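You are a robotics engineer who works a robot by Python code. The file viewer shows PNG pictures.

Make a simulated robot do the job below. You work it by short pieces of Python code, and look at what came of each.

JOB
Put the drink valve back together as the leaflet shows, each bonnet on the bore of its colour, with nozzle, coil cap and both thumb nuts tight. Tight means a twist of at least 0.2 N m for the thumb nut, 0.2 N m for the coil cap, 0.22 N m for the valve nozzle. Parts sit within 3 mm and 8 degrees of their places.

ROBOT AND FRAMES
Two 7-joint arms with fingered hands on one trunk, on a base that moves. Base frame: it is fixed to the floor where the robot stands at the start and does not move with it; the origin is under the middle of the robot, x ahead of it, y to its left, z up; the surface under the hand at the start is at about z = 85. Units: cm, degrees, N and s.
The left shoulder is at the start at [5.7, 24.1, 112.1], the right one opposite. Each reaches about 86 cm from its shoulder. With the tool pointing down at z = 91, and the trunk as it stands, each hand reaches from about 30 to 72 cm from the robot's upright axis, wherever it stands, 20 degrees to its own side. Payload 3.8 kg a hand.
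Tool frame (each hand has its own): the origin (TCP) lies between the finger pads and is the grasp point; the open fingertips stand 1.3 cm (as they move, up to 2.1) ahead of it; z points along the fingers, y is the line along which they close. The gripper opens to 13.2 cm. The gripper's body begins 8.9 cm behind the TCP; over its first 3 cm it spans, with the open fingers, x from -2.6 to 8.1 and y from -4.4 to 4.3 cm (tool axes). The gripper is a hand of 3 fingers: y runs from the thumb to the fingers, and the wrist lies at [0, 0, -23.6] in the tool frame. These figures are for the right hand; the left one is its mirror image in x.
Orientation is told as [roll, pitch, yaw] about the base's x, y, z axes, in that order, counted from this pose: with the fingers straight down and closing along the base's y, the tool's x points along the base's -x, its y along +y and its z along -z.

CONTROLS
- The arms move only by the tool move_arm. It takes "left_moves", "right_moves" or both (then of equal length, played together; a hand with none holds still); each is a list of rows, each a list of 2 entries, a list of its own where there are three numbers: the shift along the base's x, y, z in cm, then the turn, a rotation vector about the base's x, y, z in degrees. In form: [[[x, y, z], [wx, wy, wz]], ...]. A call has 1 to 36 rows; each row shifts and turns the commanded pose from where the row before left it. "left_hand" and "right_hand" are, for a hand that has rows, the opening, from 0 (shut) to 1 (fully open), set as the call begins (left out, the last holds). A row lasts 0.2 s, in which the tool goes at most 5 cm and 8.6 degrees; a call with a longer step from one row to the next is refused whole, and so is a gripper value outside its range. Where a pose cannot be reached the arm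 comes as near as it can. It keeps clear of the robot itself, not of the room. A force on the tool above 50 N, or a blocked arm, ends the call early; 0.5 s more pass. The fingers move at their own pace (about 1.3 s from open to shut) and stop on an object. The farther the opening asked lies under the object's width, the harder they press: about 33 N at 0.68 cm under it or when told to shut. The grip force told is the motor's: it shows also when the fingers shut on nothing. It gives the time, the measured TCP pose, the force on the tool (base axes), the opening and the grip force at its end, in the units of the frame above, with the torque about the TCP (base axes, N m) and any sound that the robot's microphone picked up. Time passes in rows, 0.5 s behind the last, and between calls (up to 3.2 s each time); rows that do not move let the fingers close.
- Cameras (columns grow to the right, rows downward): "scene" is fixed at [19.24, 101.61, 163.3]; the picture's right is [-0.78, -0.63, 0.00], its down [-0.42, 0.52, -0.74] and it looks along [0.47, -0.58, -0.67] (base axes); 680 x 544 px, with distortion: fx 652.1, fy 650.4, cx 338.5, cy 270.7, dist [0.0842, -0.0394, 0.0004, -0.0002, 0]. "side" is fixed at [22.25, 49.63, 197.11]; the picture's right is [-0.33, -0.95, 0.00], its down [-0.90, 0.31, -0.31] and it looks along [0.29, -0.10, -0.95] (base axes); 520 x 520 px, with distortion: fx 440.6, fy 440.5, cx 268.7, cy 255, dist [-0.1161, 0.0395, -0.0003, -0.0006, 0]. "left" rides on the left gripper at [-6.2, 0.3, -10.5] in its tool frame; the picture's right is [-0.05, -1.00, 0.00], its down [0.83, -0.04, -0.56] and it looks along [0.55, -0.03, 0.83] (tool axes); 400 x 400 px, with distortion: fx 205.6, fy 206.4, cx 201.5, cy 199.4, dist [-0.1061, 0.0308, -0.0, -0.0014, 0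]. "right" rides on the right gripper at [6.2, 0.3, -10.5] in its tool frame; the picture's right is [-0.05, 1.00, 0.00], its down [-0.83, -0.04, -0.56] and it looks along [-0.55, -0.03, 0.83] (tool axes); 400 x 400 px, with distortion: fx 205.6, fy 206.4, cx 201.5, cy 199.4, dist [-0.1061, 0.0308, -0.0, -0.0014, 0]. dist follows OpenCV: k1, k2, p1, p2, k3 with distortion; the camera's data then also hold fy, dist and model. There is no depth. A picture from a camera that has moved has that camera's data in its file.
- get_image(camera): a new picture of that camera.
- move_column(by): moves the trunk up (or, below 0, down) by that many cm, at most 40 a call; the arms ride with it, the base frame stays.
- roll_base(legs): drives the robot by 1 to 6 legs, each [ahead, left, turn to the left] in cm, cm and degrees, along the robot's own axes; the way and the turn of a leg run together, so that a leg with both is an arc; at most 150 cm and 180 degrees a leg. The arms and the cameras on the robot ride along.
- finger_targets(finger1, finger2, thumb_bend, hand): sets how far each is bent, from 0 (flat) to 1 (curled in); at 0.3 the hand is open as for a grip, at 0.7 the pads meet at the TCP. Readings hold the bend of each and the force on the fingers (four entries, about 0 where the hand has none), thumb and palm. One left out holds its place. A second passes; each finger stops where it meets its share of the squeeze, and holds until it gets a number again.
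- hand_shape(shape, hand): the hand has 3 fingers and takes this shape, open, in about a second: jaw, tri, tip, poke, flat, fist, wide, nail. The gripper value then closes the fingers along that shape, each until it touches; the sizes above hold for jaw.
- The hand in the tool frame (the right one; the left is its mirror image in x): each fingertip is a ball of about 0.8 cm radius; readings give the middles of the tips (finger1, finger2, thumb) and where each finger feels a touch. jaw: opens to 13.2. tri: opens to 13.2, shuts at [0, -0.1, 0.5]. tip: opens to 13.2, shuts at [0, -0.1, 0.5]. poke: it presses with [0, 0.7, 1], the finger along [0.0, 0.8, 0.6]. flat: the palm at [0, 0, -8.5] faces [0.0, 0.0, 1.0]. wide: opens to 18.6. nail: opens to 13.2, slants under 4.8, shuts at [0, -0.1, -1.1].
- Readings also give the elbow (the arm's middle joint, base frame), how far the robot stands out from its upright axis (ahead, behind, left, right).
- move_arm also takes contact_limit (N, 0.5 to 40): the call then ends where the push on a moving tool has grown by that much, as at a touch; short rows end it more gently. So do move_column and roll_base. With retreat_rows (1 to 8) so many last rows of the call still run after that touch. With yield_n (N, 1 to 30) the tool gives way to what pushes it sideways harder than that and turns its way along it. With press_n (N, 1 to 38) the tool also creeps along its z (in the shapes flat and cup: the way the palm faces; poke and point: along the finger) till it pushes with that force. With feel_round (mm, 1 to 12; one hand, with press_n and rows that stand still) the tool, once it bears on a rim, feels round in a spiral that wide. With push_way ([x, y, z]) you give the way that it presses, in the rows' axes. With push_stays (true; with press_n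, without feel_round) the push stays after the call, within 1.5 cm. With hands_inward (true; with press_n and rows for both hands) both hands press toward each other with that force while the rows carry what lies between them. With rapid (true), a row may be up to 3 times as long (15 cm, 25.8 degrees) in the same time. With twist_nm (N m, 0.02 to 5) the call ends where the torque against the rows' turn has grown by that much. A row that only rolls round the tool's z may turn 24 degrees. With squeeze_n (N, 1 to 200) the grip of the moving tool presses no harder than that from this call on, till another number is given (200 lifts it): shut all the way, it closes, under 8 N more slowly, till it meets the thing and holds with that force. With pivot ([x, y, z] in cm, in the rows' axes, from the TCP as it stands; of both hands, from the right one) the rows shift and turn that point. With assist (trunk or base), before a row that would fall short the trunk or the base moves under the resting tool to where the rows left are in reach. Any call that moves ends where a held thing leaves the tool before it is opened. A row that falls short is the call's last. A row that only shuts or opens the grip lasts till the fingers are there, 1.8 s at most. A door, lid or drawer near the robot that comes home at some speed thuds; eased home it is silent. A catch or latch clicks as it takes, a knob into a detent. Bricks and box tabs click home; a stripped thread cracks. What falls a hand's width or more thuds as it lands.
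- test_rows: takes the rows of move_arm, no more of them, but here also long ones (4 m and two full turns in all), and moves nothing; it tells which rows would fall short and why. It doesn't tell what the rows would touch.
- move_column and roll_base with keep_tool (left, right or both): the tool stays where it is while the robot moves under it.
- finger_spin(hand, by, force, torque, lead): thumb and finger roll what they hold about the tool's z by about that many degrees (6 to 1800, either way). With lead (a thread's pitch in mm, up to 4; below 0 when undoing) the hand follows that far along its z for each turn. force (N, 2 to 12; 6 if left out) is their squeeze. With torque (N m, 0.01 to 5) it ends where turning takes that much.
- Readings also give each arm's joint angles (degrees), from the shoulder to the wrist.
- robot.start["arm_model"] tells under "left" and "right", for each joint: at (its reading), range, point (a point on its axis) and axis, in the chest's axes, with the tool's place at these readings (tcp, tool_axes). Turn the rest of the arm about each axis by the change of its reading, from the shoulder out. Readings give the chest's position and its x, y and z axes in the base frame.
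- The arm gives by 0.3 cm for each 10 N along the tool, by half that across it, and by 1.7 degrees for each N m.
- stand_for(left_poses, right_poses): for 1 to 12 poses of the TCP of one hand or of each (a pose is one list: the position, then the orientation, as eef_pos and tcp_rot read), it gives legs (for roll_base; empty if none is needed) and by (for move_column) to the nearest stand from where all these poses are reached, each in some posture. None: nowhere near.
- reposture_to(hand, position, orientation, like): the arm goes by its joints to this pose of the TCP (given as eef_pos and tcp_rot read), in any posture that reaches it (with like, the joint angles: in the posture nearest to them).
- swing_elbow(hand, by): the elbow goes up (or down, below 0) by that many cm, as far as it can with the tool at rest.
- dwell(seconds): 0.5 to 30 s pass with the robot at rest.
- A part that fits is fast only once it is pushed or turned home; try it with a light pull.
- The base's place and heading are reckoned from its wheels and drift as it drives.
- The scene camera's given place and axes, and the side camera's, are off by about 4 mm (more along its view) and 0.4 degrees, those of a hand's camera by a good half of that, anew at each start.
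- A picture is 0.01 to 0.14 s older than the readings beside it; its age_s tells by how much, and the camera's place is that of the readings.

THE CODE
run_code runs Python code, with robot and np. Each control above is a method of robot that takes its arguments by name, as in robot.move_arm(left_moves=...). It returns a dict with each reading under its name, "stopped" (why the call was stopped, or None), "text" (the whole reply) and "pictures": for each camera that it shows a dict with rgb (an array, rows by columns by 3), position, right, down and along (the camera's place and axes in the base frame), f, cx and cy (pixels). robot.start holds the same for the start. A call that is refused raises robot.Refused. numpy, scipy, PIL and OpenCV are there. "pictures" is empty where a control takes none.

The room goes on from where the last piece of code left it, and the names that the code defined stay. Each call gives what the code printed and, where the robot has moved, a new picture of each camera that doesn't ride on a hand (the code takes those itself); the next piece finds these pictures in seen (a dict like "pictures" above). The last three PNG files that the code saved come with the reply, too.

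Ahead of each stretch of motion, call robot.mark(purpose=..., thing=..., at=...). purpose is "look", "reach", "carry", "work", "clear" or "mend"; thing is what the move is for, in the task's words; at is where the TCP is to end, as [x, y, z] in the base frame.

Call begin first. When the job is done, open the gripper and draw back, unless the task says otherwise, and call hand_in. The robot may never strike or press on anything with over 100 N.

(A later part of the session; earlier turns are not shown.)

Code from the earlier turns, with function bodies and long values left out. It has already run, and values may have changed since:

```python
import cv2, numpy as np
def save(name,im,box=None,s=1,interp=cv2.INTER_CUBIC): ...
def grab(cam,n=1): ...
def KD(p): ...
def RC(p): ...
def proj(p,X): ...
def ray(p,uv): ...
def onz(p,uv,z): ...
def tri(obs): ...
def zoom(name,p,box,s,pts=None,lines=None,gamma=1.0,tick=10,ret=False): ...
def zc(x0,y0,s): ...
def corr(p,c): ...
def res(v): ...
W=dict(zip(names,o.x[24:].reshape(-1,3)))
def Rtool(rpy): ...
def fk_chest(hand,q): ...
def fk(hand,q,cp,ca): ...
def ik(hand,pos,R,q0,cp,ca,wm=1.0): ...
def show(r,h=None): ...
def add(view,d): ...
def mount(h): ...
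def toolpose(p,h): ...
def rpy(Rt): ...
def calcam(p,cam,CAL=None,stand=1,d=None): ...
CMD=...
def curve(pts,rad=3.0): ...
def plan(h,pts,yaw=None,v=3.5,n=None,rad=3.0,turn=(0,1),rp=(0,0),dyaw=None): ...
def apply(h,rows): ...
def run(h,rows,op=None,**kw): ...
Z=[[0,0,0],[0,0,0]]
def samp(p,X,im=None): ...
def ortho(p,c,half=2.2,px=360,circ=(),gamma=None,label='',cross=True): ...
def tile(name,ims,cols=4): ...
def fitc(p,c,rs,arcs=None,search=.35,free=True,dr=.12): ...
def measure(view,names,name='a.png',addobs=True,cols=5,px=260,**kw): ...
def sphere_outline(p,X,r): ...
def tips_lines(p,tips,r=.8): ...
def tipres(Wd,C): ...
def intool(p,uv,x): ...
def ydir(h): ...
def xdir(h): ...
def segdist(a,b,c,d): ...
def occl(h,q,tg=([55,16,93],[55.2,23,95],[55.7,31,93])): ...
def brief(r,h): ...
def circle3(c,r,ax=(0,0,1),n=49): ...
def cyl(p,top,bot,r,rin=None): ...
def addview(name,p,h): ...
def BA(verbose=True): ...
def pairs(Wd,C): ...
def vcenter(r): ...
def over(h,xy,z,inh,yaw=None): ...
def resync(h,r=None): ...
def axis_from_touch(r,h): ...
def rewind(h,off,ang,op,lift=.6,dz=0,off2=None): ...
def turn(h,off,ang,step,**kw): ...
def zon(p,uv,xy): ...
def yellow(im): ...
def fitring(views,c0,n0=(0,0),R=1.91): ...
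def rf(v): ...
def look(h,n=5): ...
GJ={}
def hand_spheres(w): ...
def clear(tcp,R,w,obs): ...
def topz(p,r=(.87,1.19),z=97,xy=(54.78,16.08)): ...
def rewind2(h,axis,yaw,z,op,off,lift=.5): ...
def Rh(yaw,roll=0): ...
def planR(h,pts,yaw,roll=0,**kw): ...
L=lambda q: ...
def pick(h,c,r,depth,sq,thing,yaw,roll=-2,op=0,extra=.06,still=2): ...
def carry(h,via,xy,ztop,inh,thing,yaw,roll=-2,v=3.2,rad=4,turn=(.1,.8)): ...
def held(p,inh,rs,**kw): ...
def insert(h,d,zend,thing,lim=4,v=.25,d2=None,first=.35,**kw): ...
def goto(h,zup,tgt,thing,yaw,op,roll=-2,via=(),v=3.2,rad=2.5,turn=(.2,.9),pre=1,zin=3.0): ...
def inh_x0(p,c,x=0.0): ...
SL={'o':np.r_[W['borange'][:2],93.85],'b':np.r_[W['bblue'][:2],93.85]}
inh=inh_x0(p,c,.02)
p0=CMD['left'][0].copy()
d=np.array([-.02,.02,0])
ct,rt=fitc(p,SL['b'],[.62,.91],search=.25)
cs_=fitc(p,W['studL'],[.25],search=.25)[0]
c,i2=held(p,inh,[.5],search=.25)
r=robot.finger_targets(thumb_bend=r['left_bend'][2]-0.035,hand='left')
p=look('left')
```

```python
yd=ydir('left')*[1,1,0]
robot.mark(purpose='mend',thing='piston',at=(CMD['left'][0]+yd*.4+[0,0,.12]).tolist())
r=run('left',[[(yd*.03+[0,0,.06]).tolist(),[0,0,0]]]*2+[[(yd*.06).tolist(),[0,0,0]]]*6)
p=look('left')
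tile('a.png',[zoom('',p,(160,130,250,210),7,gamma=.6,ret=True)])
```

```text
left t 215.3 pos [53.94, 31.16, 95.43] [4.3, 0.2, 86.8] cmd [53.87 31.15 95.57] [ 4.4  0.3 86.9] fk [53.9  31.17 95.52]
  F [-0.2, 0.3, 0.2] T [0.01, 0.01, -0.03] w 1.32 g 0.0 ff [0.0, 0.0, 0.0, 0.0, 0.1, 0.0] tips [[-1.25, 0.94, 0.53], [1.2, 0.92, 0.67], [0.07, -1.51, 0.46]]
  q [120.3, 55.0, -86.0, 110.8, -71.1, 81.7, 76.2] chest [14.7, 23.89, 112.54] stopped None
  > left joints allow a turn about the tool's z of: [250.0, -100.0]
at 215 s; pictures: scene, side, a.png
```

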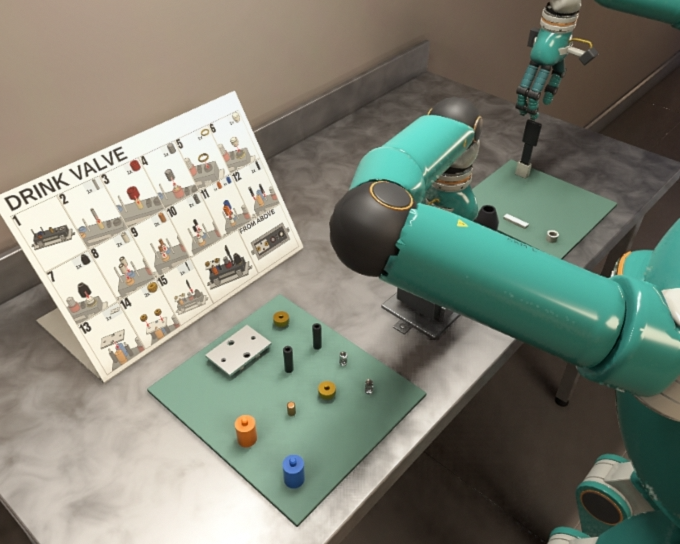

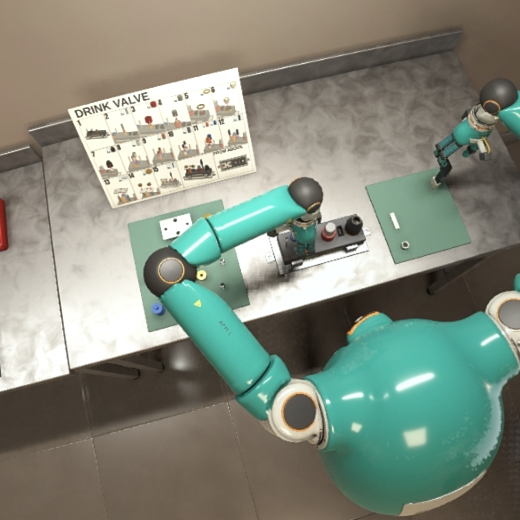

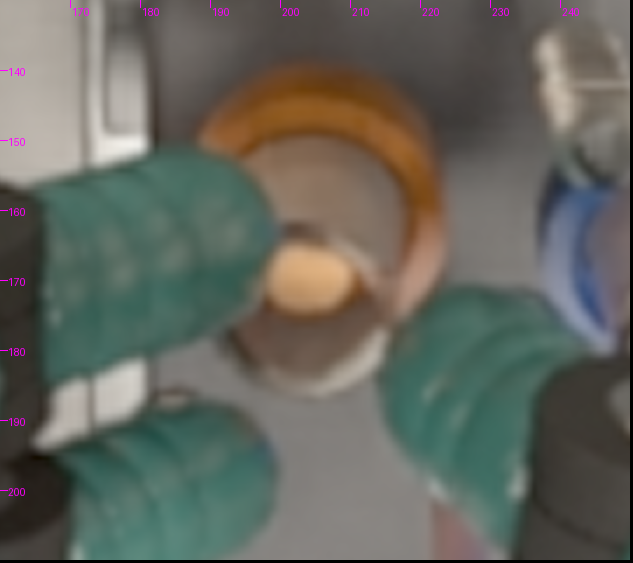

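```python
import inspect
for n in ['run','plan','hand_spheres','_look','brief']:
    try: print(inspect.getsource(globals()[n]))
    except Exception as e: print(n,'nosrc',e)
p=look('left'); zoom('a.png',p,(0,0,400,400),2.4,tick=20,gamma=.8)
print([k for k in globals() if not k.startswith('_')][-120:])
```

```text
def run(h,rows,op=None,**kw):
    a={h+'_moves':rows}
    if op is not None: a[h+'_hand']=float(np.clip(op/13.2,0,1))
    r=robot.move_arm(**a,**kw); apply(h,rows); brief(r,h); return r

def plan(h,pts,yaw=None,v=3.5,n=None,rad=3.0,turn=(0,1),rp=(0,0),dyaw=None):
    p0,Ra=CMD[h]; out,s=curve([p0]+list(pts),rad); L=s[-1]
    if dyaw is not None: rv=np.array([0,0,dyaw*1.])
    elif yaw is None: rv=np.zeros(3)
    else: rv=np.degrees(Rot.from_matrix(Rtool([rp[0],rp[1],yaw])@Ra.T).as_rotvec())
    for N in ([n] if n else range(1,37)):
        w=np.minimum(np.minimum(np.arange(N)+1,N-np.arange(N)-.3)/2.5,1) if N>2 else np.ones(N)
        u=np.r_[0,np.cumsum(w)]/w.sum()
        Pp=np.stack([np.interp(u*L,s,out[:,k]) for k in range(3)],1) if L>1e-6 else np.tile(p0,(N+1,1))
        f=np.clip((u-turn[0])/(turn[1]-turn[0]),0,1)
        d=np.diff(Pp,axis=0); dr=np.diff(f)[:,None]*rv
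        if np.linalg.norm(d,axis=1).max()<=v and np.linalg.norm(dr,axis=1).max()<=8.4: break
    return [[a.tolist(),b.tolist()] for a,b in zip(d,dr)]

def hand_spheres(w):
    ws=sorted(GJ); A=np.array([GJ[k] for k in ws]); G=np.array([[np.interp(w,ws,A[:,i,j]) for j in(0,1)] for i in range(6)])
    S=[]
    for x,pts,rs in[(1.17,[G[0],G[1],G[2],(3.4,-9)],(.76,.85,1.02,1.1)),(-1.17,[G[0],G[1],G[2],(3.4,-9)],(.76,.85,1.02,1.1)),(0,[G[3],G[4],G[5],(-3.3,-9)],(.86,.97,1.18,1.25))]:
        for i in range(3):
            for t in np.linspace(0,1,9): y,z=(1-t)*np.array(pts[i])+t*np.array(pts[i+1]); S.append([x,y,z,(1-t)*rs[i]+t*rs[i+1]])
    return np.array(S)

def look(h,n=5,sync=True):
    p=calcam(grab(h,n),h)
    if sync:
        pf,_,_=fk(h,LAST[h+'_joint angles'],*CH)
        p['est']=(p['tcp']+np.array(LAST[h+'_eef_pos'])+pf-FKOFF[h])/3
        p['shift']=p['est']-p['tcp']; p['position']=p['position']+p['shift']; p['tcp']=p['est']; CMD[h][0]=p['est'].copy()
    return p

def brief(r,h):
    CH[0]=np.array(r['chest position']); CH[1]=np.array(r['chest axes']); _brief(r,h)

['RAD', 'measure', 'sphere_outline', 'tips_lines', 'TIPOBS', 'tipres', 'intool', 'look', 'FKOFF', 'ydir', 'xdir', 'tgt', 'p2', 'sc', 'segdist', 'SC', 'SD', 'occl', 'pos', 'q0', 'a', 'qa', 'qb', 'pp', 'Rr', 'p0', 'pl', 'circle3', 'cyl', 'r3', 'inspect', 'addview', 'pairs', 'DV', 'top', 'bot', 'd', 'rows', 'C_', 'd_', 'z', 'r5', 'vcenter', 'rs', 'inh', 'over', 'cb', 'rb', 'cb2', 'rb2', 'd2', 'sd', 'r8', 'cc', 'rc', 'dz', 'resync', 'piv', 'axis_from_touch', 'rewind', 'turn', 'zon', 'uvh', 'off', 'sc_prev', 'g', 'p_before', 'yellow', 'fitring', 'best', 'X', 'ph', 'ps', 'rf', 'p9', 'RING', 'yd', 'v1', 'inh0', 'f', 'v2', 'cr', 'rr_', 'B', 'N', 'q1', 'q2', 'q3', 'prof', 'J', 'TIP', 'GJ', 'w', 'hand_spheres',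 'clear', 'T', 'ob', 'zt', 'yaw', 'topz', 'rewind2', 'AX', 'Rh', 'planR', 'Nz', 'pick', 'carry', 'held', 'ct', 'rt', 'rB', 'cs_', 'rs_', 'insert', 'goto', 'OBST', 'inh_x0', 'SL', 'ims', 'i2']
at 215 s; pictures: a.png
```

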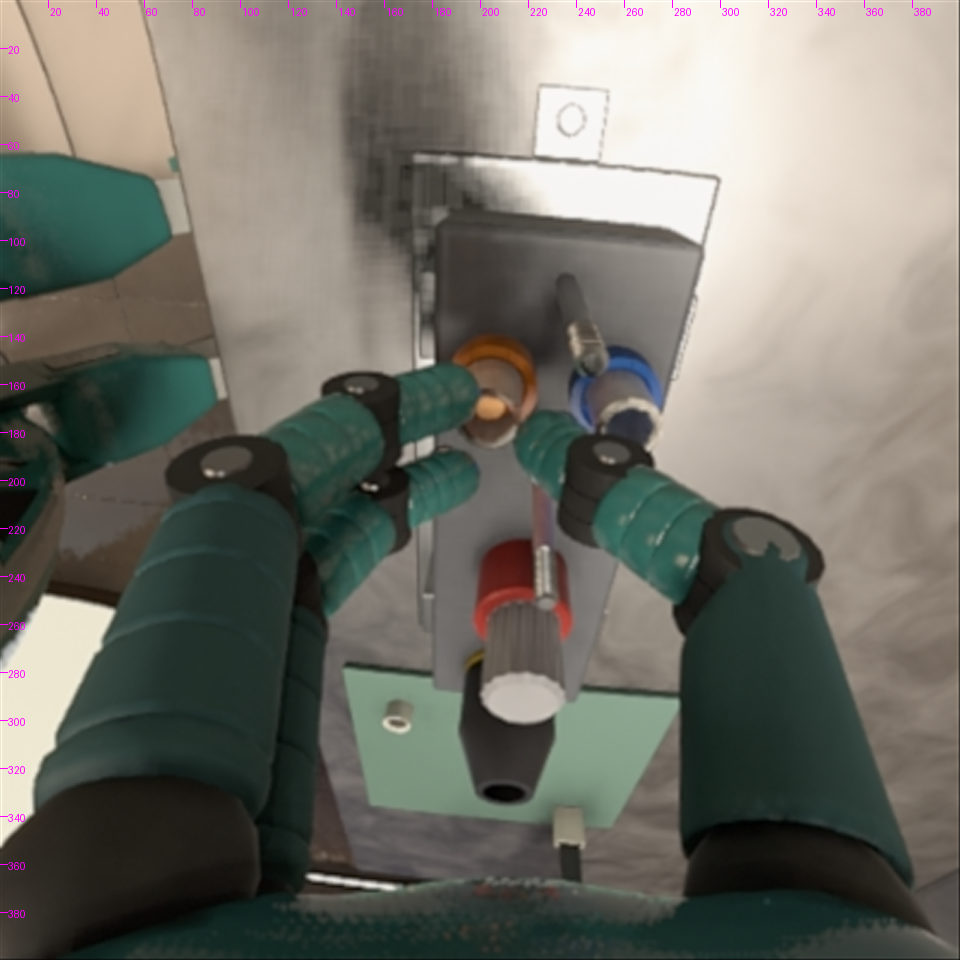

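```python
R=Rh(86.8,-2.5)
r=goto('left',101.3,np.r_[W['pistonB'][:2],90.6]-R@[0,.45,0],'piston',86.8,1.7,roll=-2.5,via=[[55.5,39,101]],zin=4,pre=0)
p=look('left'); sc=calcam(grab('scene',6),'scene'); sd=calcam(grab('side',6),'side')
c,rs=fitc(p,W['pistonB'],[.49],search=.25); print(c,rs)
cb,rb=fitc(p,np.r_[c[:2],85.9],[.55],arcs=[(100,260)],search=.2); print(cb,rb)
u=proj(sc,[[55.7,31,93]])[0]; v=proj(sd,[[55.7,31,93]])[0]
tile('a.png',[zoom('',p,(160,125,250,215),7,gamma=.7,ret=True,lines=cyl(p,c-[0,0,.06],85.9,.55)),zoom('',sc,(u[0]-40,u[1]-40,u[0]+40,u[1]+40),8,gamma=.8,ret=True),zoom('',sd,(v[0]-30,v[1]-30,v[0]+30,v[1]+30),10,gamma=.8,ret=True)])
```

```text
left t 218.8 pos [59.19, 62.56, 90.41] [2.8, -0.6, 86.8] cmd [59.14 62.46 90.58] [ 2.5  0.  86.8] fk [59.08 62.45 90.54]
  F [-0.7, 0.7, -0.2] T [0.0, 0.0, -0.02] w 1.46 g 0.1 ff [0.1, 0.0, 0.1, 0.0, 0.0, 0.1] tips [[-1.21, 1.64, 0.48], [1.17, 1.77, 0.59], [0.01, -1.69, 0.49]]
  q [105.9, 91.6, -90.7, 102.5, -77.5, 79.4, 28.9] chest [14.7, 23.86, 112.28] stopped None
  > left joints allow a turn about the tool's z of: [200.0, -140.0]
[58.722 62.4   87.644] [0.488]
[58.732 62.411 85.9  ] [0.58]
at 219 s; pictures: scene, side, a.png
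```

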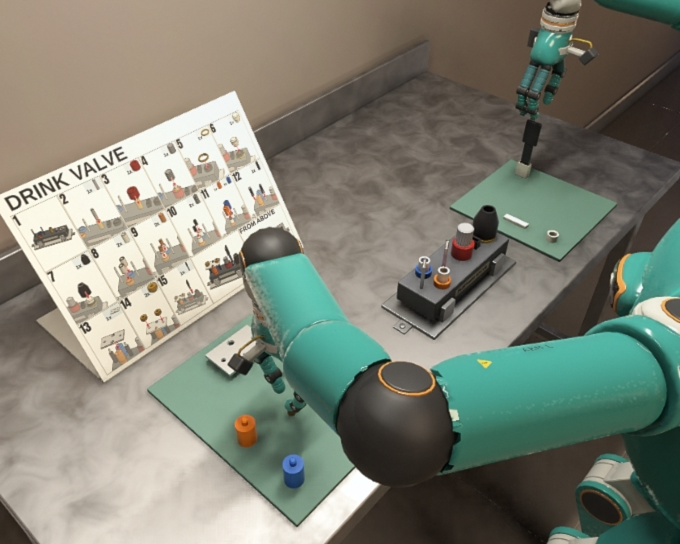

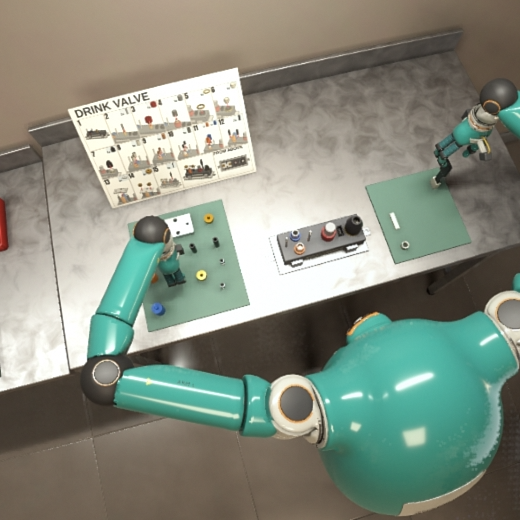

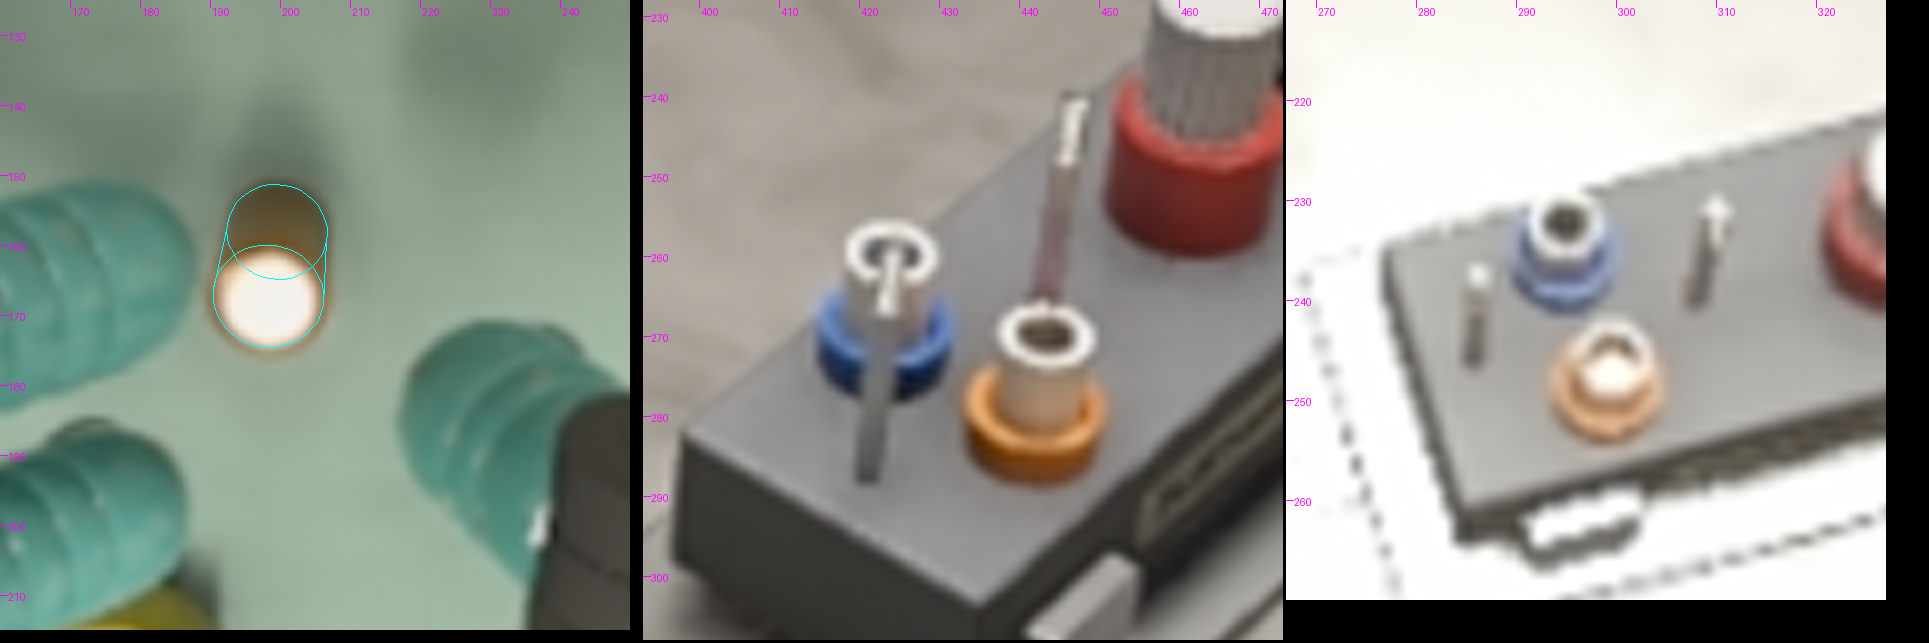

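```python
r=pick('left',c,.58,.36,4,'piston',86.8,roll=-2.5,extra=.03,still=3)
p=look('left'); c,inh=held(p,p['Rt'].T@(c-p['tcp']),[.49],search=.25); print(axis_from_touch(r,'left'))
tile('a.png',[zoom('',p,(160,135,250,225),7,gamma=.7,ret=True,lines=cyl(p,c-[0,0,.08],85.9,.58))])
```

```text
left t 219.8 pos [59.24, 62.26, 87.73] [2.4, 0.0, 87.0] cmd [59.13 62.38 87.72] [ 2.5  0.  86.8] fk [59.16 62.29 87.84]
  F [0.8, 0.6, 1.2] T [-0.03, 0.04, -0.02] w 1.46 g 0.0 ff [0.0, 0.0, 0.1, 0.1, 0.1, 0.0] tips [[-1.21, 1.64, 0.48], [1.17, 1.77, 0.59], [0.01, -1.69, 0.49]]
  q [102.9, 90.6, -91.4, 102.6, -79.0, 75.4, 29.3] chest [14.7, 23.86, 112.27] stopped None
  > left joints allow a turn about the tool's z of: [200.0, -140.0]
left t 221.0 pos [59.23, 62.27, 87.75] [2.4, 0.0, 87.0] cmd [59.13 62.38 87.72] [ 2.5  0.  86.8] fk [59.16 62.29 87.84]
  F [0.3, -0.2, -0.3] T [-0.03, -0.01, 0.02] w 0.01 g 3.3 ff [2.7, 2.6, 0.0, 0.0, 3.6, 0.0] tips [[-1.21, 0.91, 0.62], [1.2, 0.63, 0.45], [-0.02, -0.93, 0.39]]
  q [102.9, 90.6, -91.4, 102.6, -79.0, 75.4, 29.3] chest [14.7, 23.86, 112.27] stopped None
  > left_mean force: [0.18, -0.2, 0.12]
  > left_touch: [[-0.65, 0.55, 0.47], [0.55, 0.57, 0.54], [0.05, -0.19, 0.59]]
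  > right_mean force: [0.18, 0.13, -0.08]
  > left joints allow a turn about the tool's z of: [200.0, -140.0]
held top [58.83 62.28 87.64] [0.49] in hand [0.06 0.32 0.18]
[-0.048  0.419]
at 221 s; pictures: scene, side, a.png
```

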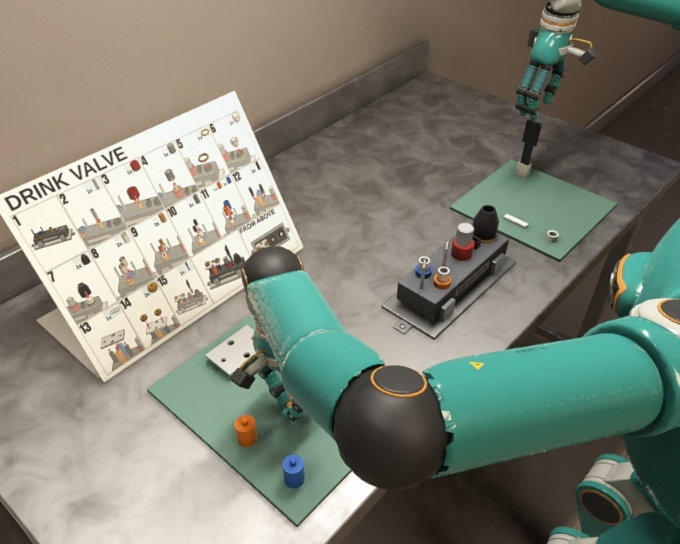

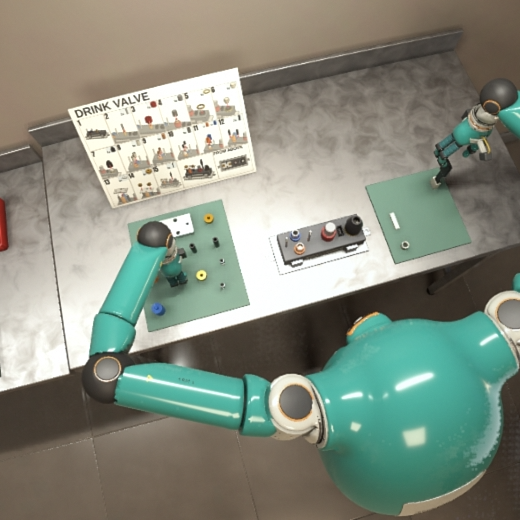

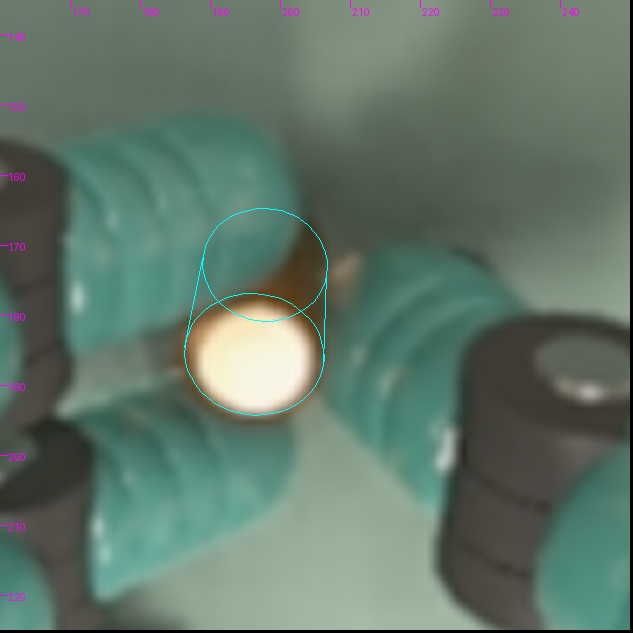

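```python
inh=inh_x0(p,c,.02); print(inh)
r=carry('left',[96,[58.3,39,101.3],101.3],[57.6,30.95],101.0,inh,'piston',86.8,roll=-4.5,rad=4)
p=look('left')
c,_=held(p,inh,[.5],search=.2); inh=inh_x0(p,c,.02); c=p['tcp']+p['Rt']@inh; print(inh,c,axis_from_touch(r,'left'))
ims=[]; MO={}
for k in SL:
    ct,rt=fitc(p,SL[k],[.65,.9],arcs=[(30,300)]*2 if k=='b' else None,search=.2); print(k,ct,rt,ct-SL[k]); MO[k]=ct; ims.append(ortho(p,SL[k],1.6,300,[(ct[0],ct[1],x) for x in rt]))
tile('b.png',ims)
tile('a.png',[zoom('',p,(130,105,250,210),7,gamma=.6,ret=True,lines=cyl(p,c-[0,0,.08],c[2]-1.8,.58))])
```

```text
[0.02  0.319 0.112]
left t 224.4 pos [58.02, 30.88, 100.97] [4.7, 0.1, 86.5] cmd [ 57.93  30.95 101.09] [ 4.5  0.  86.8] fk [ 57.9   30.93 101.1 ]
  F [-0.8, -0.1, -0.5] T [0.0, -0.01, 0.0] w 0.01 g 3.8 ff [2.8, 2.7, 0.0, 0.1, 3.6, 0.0] tips [[-1.19, 0.96, 0.54], [1.2, 0.74, 0.56], [-0.02, -0.93, 0.39]]
  q [123.7, 52.9, -82.8, 98.3, -66.5, 89.7, 67.9] chest [14.64, 23.94, 112.57] stopped None
  > left_touch: [[-0.6, 0.66, 0.53], [0.51, 0.48, 0.54], [0.04, -0.21, 0.45]]
  > left joints allow a turn about the tool's z of: [240.0, -110.0]
held top [ 57.49  30.93 100.92] [0.49] in hand [0.02 0.41 0.12]
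[0.02  0.411 0.114] [ 57.496  30.932 100.93 ] [-0.077  0.375]
o [53.806 31.054 93.85 ] [0.64  0.909] [-0.032 -0.118  0.   ]
b [57.556 30.892 93.85 ] [0.637 0.917] [ 0.018 -0.065  0.   ]
at 224 s; pictures: scene, side, b.png, a.png
```

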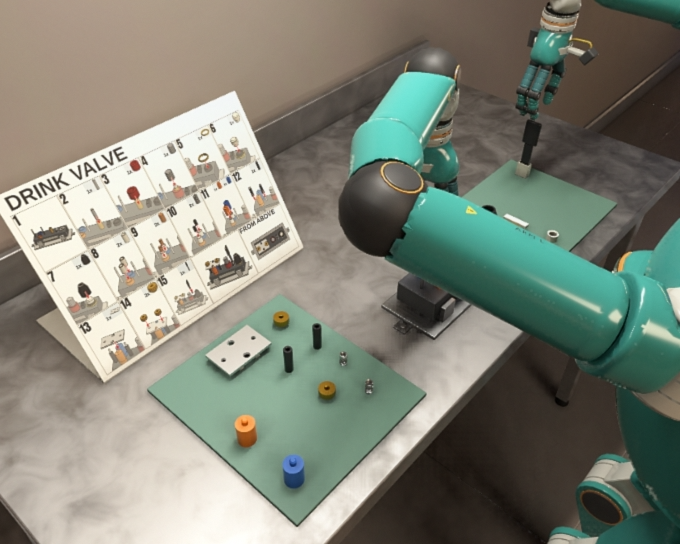

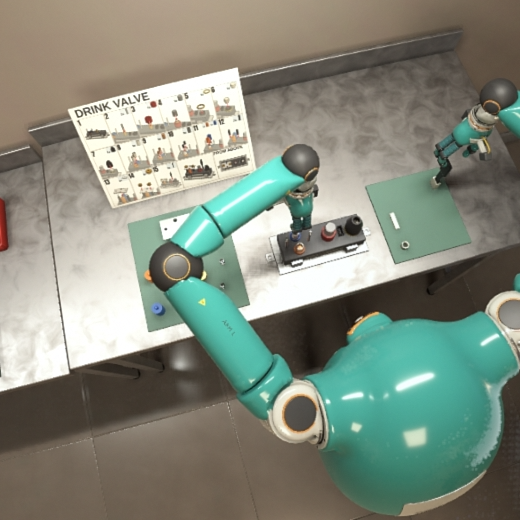

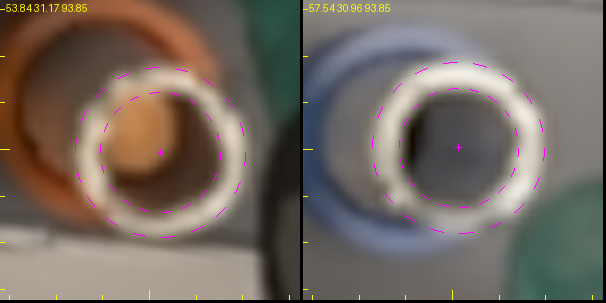

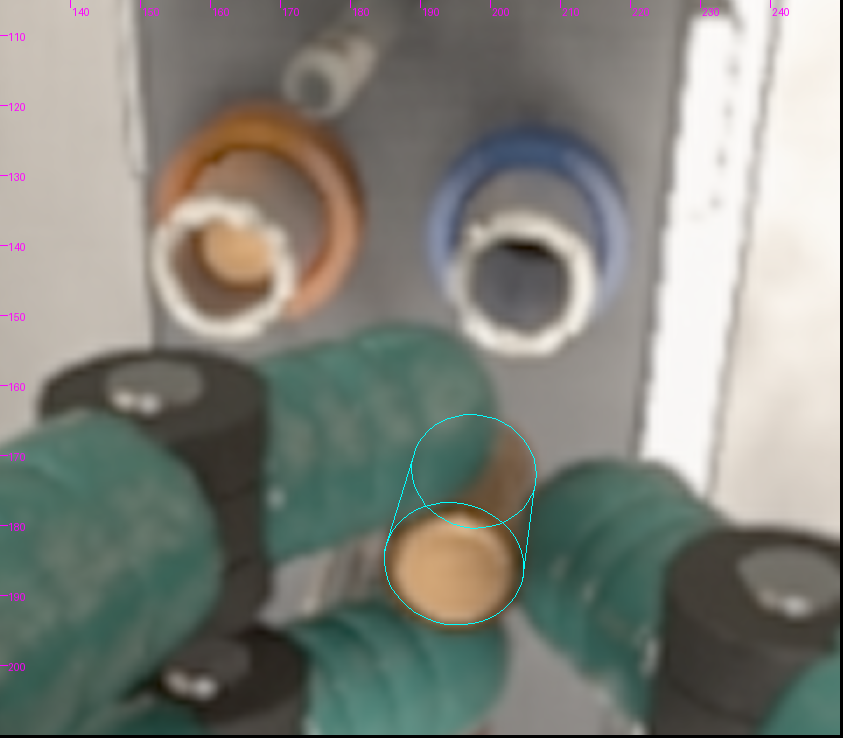

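```python
def descend(h,d,zslow,zend,thing,lim=2.5,vslow=.15,vfast=.5,purpose='carry',**kw):
    p0=CMD[h][0].copy(); tgt=np.array([p0[0]+d[0],p0[1]+d[1],zend])
    robot.mark(purpose=purpose,thing=thing,at=tgt.tolist())
    n1=max(1,int(np.ceil((p0[2]-zslow)/vfast))); n2=max(1,int(np.ceil((zslow-zend)/vslow)))
    m=min(n1,4)
    rows=[[[d[0]/m*(i<m),d[1]/m*(i<m),-(p0[2]-zslow)/n1],[0,0,0]] for i in range(n1)]+[[[0,0,-(zslow-zend)/n2],[0,0,0]]]*n2
    return run(h,rows,contact_limit=lim,**kw)
r=descend('left',(.06,-.035),96.1,95.3,'piston')
p=look('left'); c,i2=held(p,inh,[.5],search=.25); print(p['tcp'])
ct,rt=fitc(p,MO['o'],[.64,.91],search=.25,arcs=[(90,270)]*2); print('orange',ct)
tile('a.png',[zoom('',p,(130,125,250,215),7,gamma=.6,ret=True)])
```

```text
left t 227.9 pos [57.98, 31.02, 95.45] [4.7, 0.1, 86.4] cmd [57.97 30.89 95.3 ] [ 4.8  0.1 86.4] fk [57.92 30.92 95.36]
  F [-0.2, -0.3, 0.9] T [-0.02, 0.04, -0.01] w 0.01 g 4.3 ff [2.9, 4.2, 0.0, 0.0, 3.7, 0.2] tips [[-1.19, 0.96, 0.54], [1.18, 0.76, 0.48], [-0.02, -0.93, 0.39]]
  q [118.5, 51.6, -86.0, 100.5, -71.4, 83.7, 68.8] chest [14.51, 23.96, 112.72] stopped None
  > left_touch: [[-0.67, 0.71, 0.54], [0.64, 0.47, 0.74], [-0.04, -0.21, 0.53]]
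  > left joints allow a turn about the tool's z of: [240.0, -140.0]
held top [57.48 31.   95.38] [0.49] in hand [0.02 0.41 0.11]
[57.902 30.989 95.457]
orange [54.127 31.219 93.85 ]
at 228 s; pictures: scene, side, a.png
```

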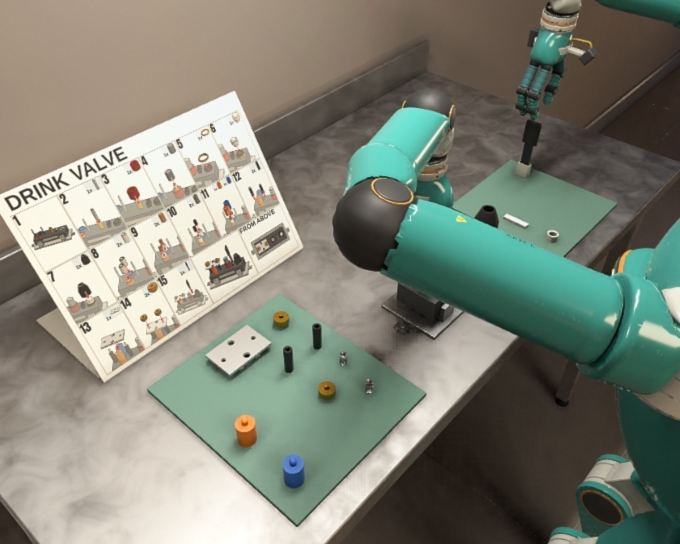

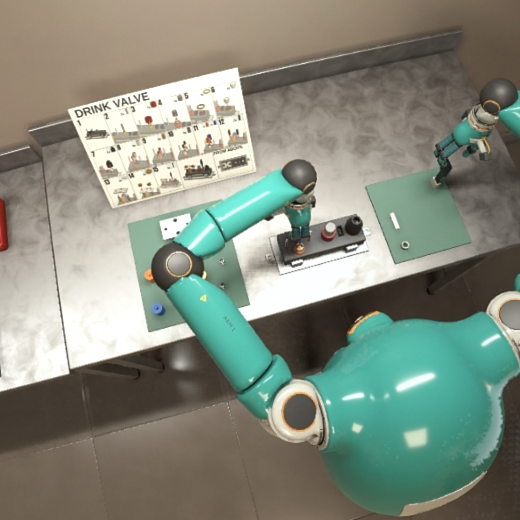

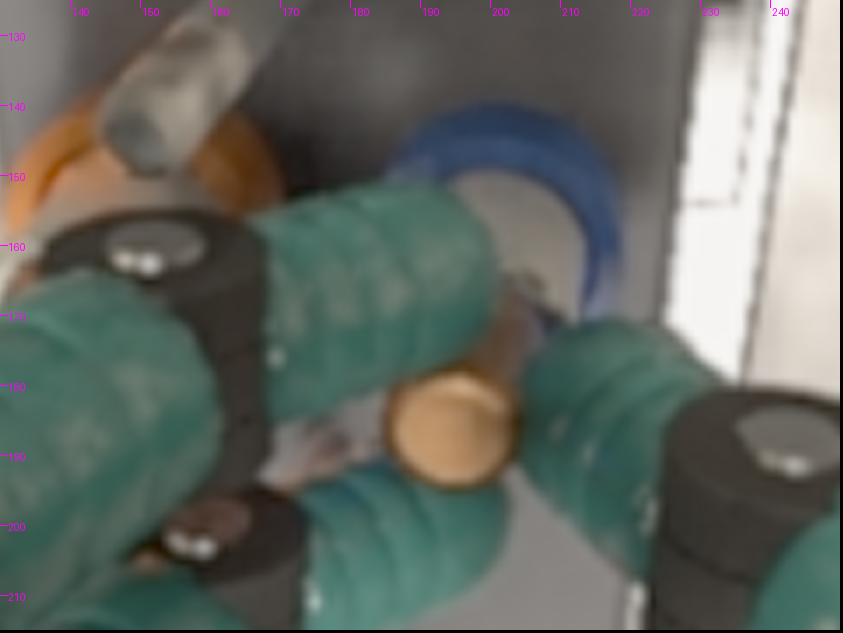

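```python
robot.mark(purpose='clear',thing='piston',at=CMD['left'][0].tolist())
r=run('left',[Z],op=1.6)
p=look('left')
tile('a.png',[zoom('',p,(130,125,250,215),7,gamma=.6,ret=True)])
```

```text
left t 228.9 pos [57.96, 31.02, 95.4] [4.7, 0.1, 86.4] cmd [57.9  30.99 95.46] [ 4.8  0.2 86.6] fk [57.86 30.95 95.28]
  F [0.3, 0.0, 0.5] T [0.01, -0.02, 0.02] w 1.69 g 0.1 ff [0.2, 0.0, 0.0, 0.0, 0.1, 0.0] tips [[-1.2, 1.58, 0.4], [1.24, 1.57, 0.47], [0.0, -1.7, 0.38]]
  q [118.5, 51.6, -86.1, 100.6, -71.4, 83.7, 68.8] chest [14.51, 23.96, 112.71] stopped None
  > left_mean force: [0.19, 0.11, 0.26]
  > right_mean force: [0.16, -0.11, -0.13]
  > left joints allow a turn about the tool's z of: [240.0, -140.0]
at 229 s; pictures: scene, side, a.png
```

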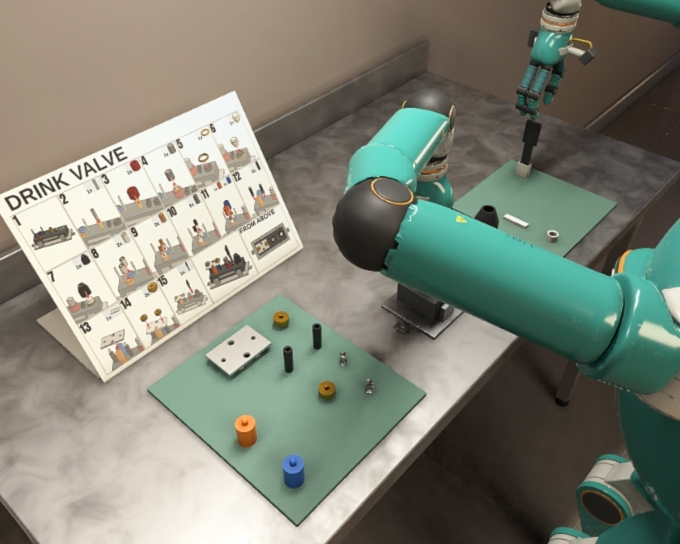

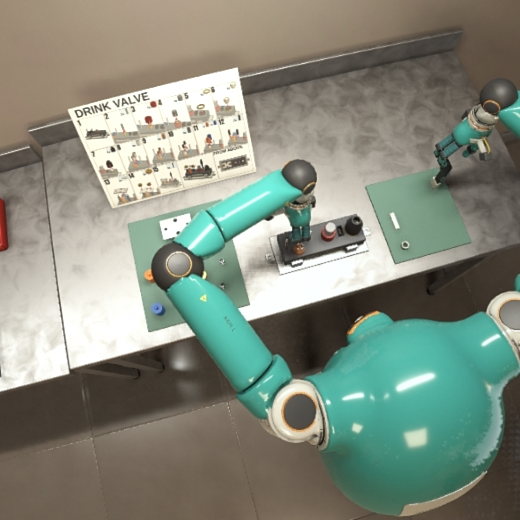

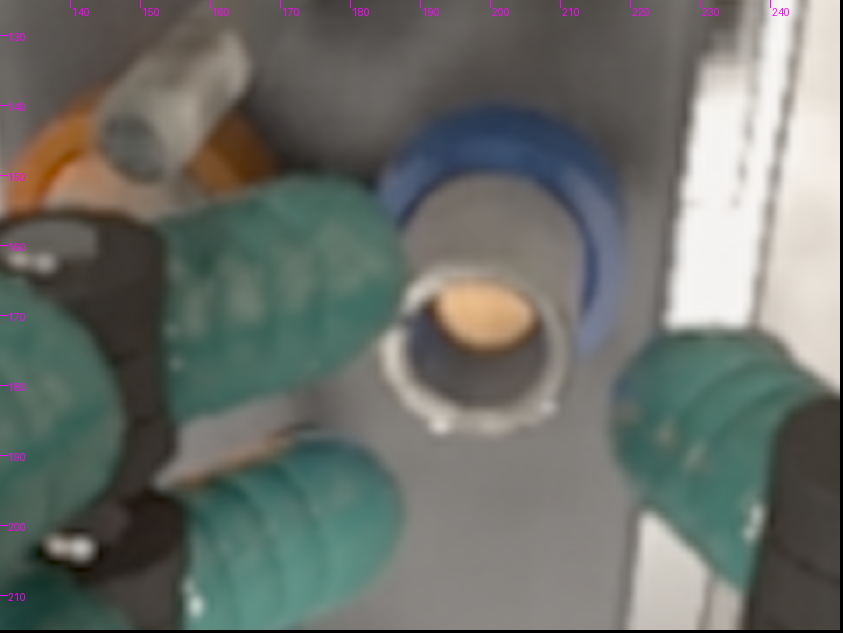

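```python
print(GJ)
MAT={k:(W[k][0],W[k][1],r_,W[k][2]) for k,r_ in [('springA',.6),('springB',.6),('spacerA',.65),('spacerB',.65),('nutA',1.25),('nutB',1.25),('orange',1.4),('blue',1.4)]}
for k in ['springA','springB']:
  for yaw in [86.8,60,110]:
    R=Rh(yaw,-2.5); t=W[k]-[0,0,.4]-R@[0,.4,.45]
    print(k,yaw,{a:b for a,b in clear(t,R,1.7,MAT).items() if b<2})
```

```text
{0.0: array([[ 0.72 ,  0.48 ],
       [ 2.298, -1.102],
       [ 3.679, -4.272],
       [-0.8  ,  0.42 ],
       [-1.927, -1.542],
       [-3.9  , -4.4  ]]), 1.91: array([[ 1.81 ,  0.49 ],
       [ 3.435, -1.167],
       [ 4.509, -4.438],
       [-1.58 ,  0.35 ],
       [-2.609, -1.549],
       [-4.562, -4.31 ]]), 2.88: array([[ 2.22 ,  0.49 ],
       [ 3.726, -1.167],
       [ 4.65 , -4.516],
       [-2.44 ,  0.45 ],
       [-3.222, -1.592],
       [-4.922, -4.541]]), 4.82: array([[ 3.3  ,  0.52 ],
       [ 4.613, -1.42 ],
       [ 5.217, -4.757],
       [-3.35 ,  0.5  ],
       [-3.863, -1.729],
       [-5.425, -4.76 ]]), 13.2: array([[ 7.4  ,  0.5  ],
       [ 6.78 , -1.917],
       [ 5.376, -5.112],
       [-7.48 ,  0.38 ],
       [-7.07 , -1.783],
       [-5.596, -4.87 ]])}
springA 86.8 {'springA': 0.38, 'spacerA': -0.43}
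springA 60 {'springA': 0.38, 'spacerA': 0.9}
springA 110 {'springA': 0.38, 'spacerA': 0.39}
springB 86.8 {'springB': 0.38}
springB 60 {'springB': 0.38}
springB 110 {'springB': 0.38}
at 229 s; pictures: none, as the robot has not moved
```

```python
R=Rh(86.8,-2.5)
r=goto('left',101.3,np.r_[W['springB'][:2],90.8]-R@[0,.45,0],'spring',86.8,1.7,roll=-2.5,via=[[56.5,39,101]],zin=4,pre=0)
p=look('left'); sc=calcam(grab('scene',6),'scene'); sd=calcam(grab('side',6),'side')
c,rs=fitc(p,W['springB'],[.52],search=.25); print(c,rs)
u=proj(sc,[W['springA']])[0]
tile('a.png',[zoom('',p,(160,125,250,215),8,gamma=.7,ret=True,lines=cyl(p,c-[0,0,.0],85.9,.55)),zoom('',p,(160,125,250,215),8,gamma=.7,ret=True)])
```

```text
left t 231.8 pos [52.91, 52.39, 90.68] [2.3, -0.1, 86.7] cmd [52.87 52.53 90.78] [ 2.5  0.  86.8] fk [52.94 52.43 90.71]
  F [-0.5, 0.2, 0.0] T [-0.06, 0.02, 0.01] w 1.69 g 0.1 ff [0.0, 0.0, 0.0, 0.0, 0.0, 0.1] tips [[-1.2, 1.58, 0.4], [1.24, 1.57, 0.47], [0.0, -1.7, 0.38]]
  q [107.8, 89.4, -88.8, 123.1, -80.2, 77.8, 52.3] chest [14.73, 23.95, 112.46] stopped None
  > left joints allow a turn about the tool's z of: [220.0, -120.0]
[52.343 52.579 87.907] [0.509]
at 232 s; pictures: scene, side, a.png
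```

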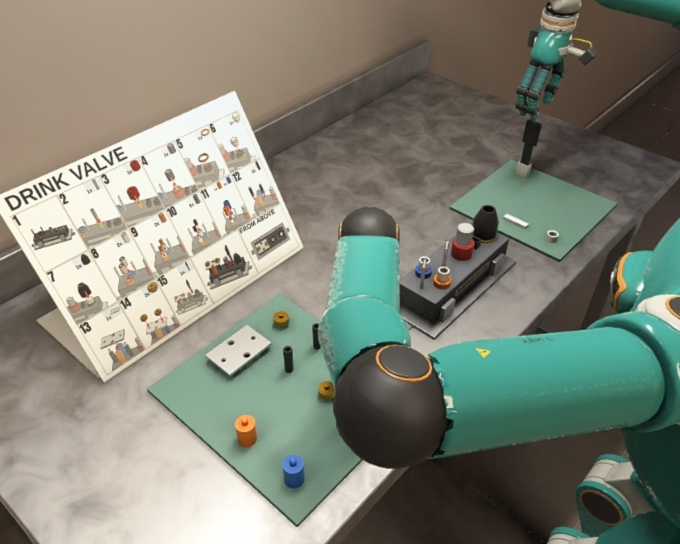

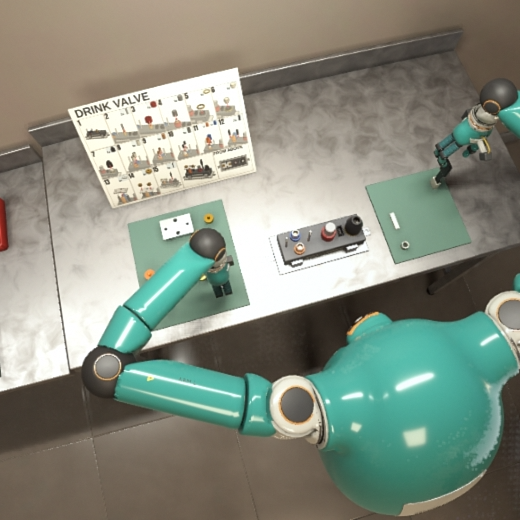

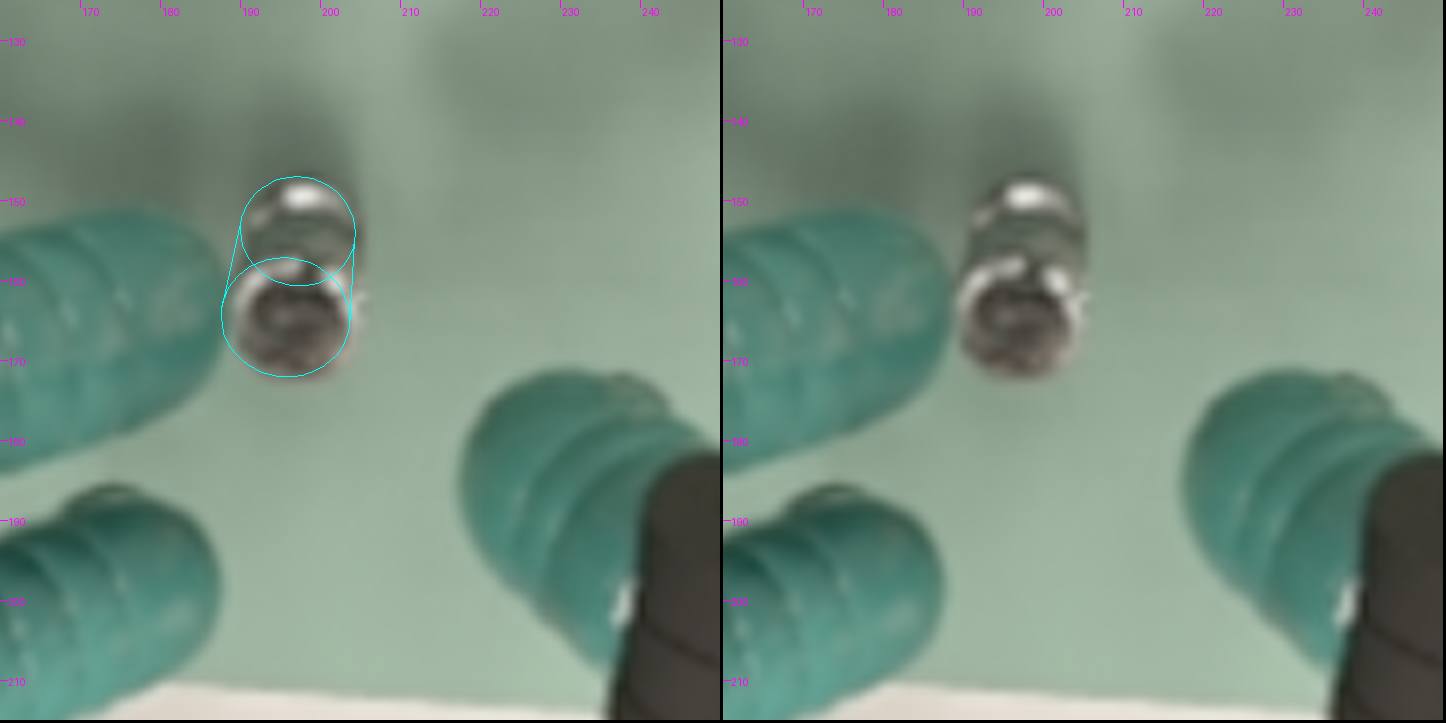

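```python
c=np.array([52.40,52.57,87.9])
r=pick('left',c,.55,.42,4,'spring',86.8,roll=-2.5,extra=.03,still=3)
p=look('left'); c,inh=held(p,p['Rt'].T@(c-p['tcp']),[.5],search=.25); print(axis_from_touch(r,'left'))
tile('a.png',[zoom('',p,(160,135,250,225),7,gamma=.7,ret=True,lines=cyl(p,c-[0,0,.0],85.9,.55)),zoom('',p,(160,135,250,225),7,gamma=.7,ret=True)])
```

```text
left t 232.9 pos [52.96, 52.44, 87.95] [2.3, -0.2, 86.7] cmd [52.83 52.55 87.91] [ 2.5  0.  86.8] fk [52.98 52.54 87.99]
  F [0.2, -0.6, -0.5] T [-0.04, -0.01, 0.01] w 1.69 g 0.0 ff [0.0, 0.0, 0.0, 0.0, 0.0, 0.0] tips [[-1.2, 1.58, 0.4], [1.24, 1.57, 0.47], [0.0, -1.7, 0.38]]
  q [104.5, 88.2, -89.9, 122.9, -83.5, 74.7, 52.8] chest [14.74, 23.95, 112.46] stopped None
  > left joints allow a turn about the tool's z of: [220.0, -120.0]
left t 234.5 pos [52.97, 52.44, 87.97] [2.3, -0.2, 86.7] cmd [52.83 52.55 87.91] [ 2.5  0.  86.8] fk [53.   52.56 88.01]
  F [0.0, 0.0, -0.5] T [0.0, 0.01, 0.0] w 0.01 g 3.9 ff [2.5, 3.3, 0.0, 0.0, 4.1, 0.1] tips [[-1.21, 0.58, 0.5], [1.24, 0.76, 0.49], [-0.05, -0.84, 0.4]]
  q [104.5, 88.3, -89.9, 122.9, -83.5, 74.6, 52.8] chest [14.73, 23.95, 112.46] stopped None
  > left_mean force: [0.06, 0.05, 0.12]
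  > left_touch: [[-0.57, 0.48, 0.49], [0.59, 0.57, 0.52], [0.13, -0.08, 0.46]]
  > right_mean force: [-0.07, -0.04, -0.12]
  > left joints allow a turn about the tool's z of: [220.0, -120.0]
held top [52.37 52.39 87.9 ] [0.47] in hand [0.17 0.5  0.11]
[0.013 0.491]
at 235 s; pictures: scene, side, a.png
```

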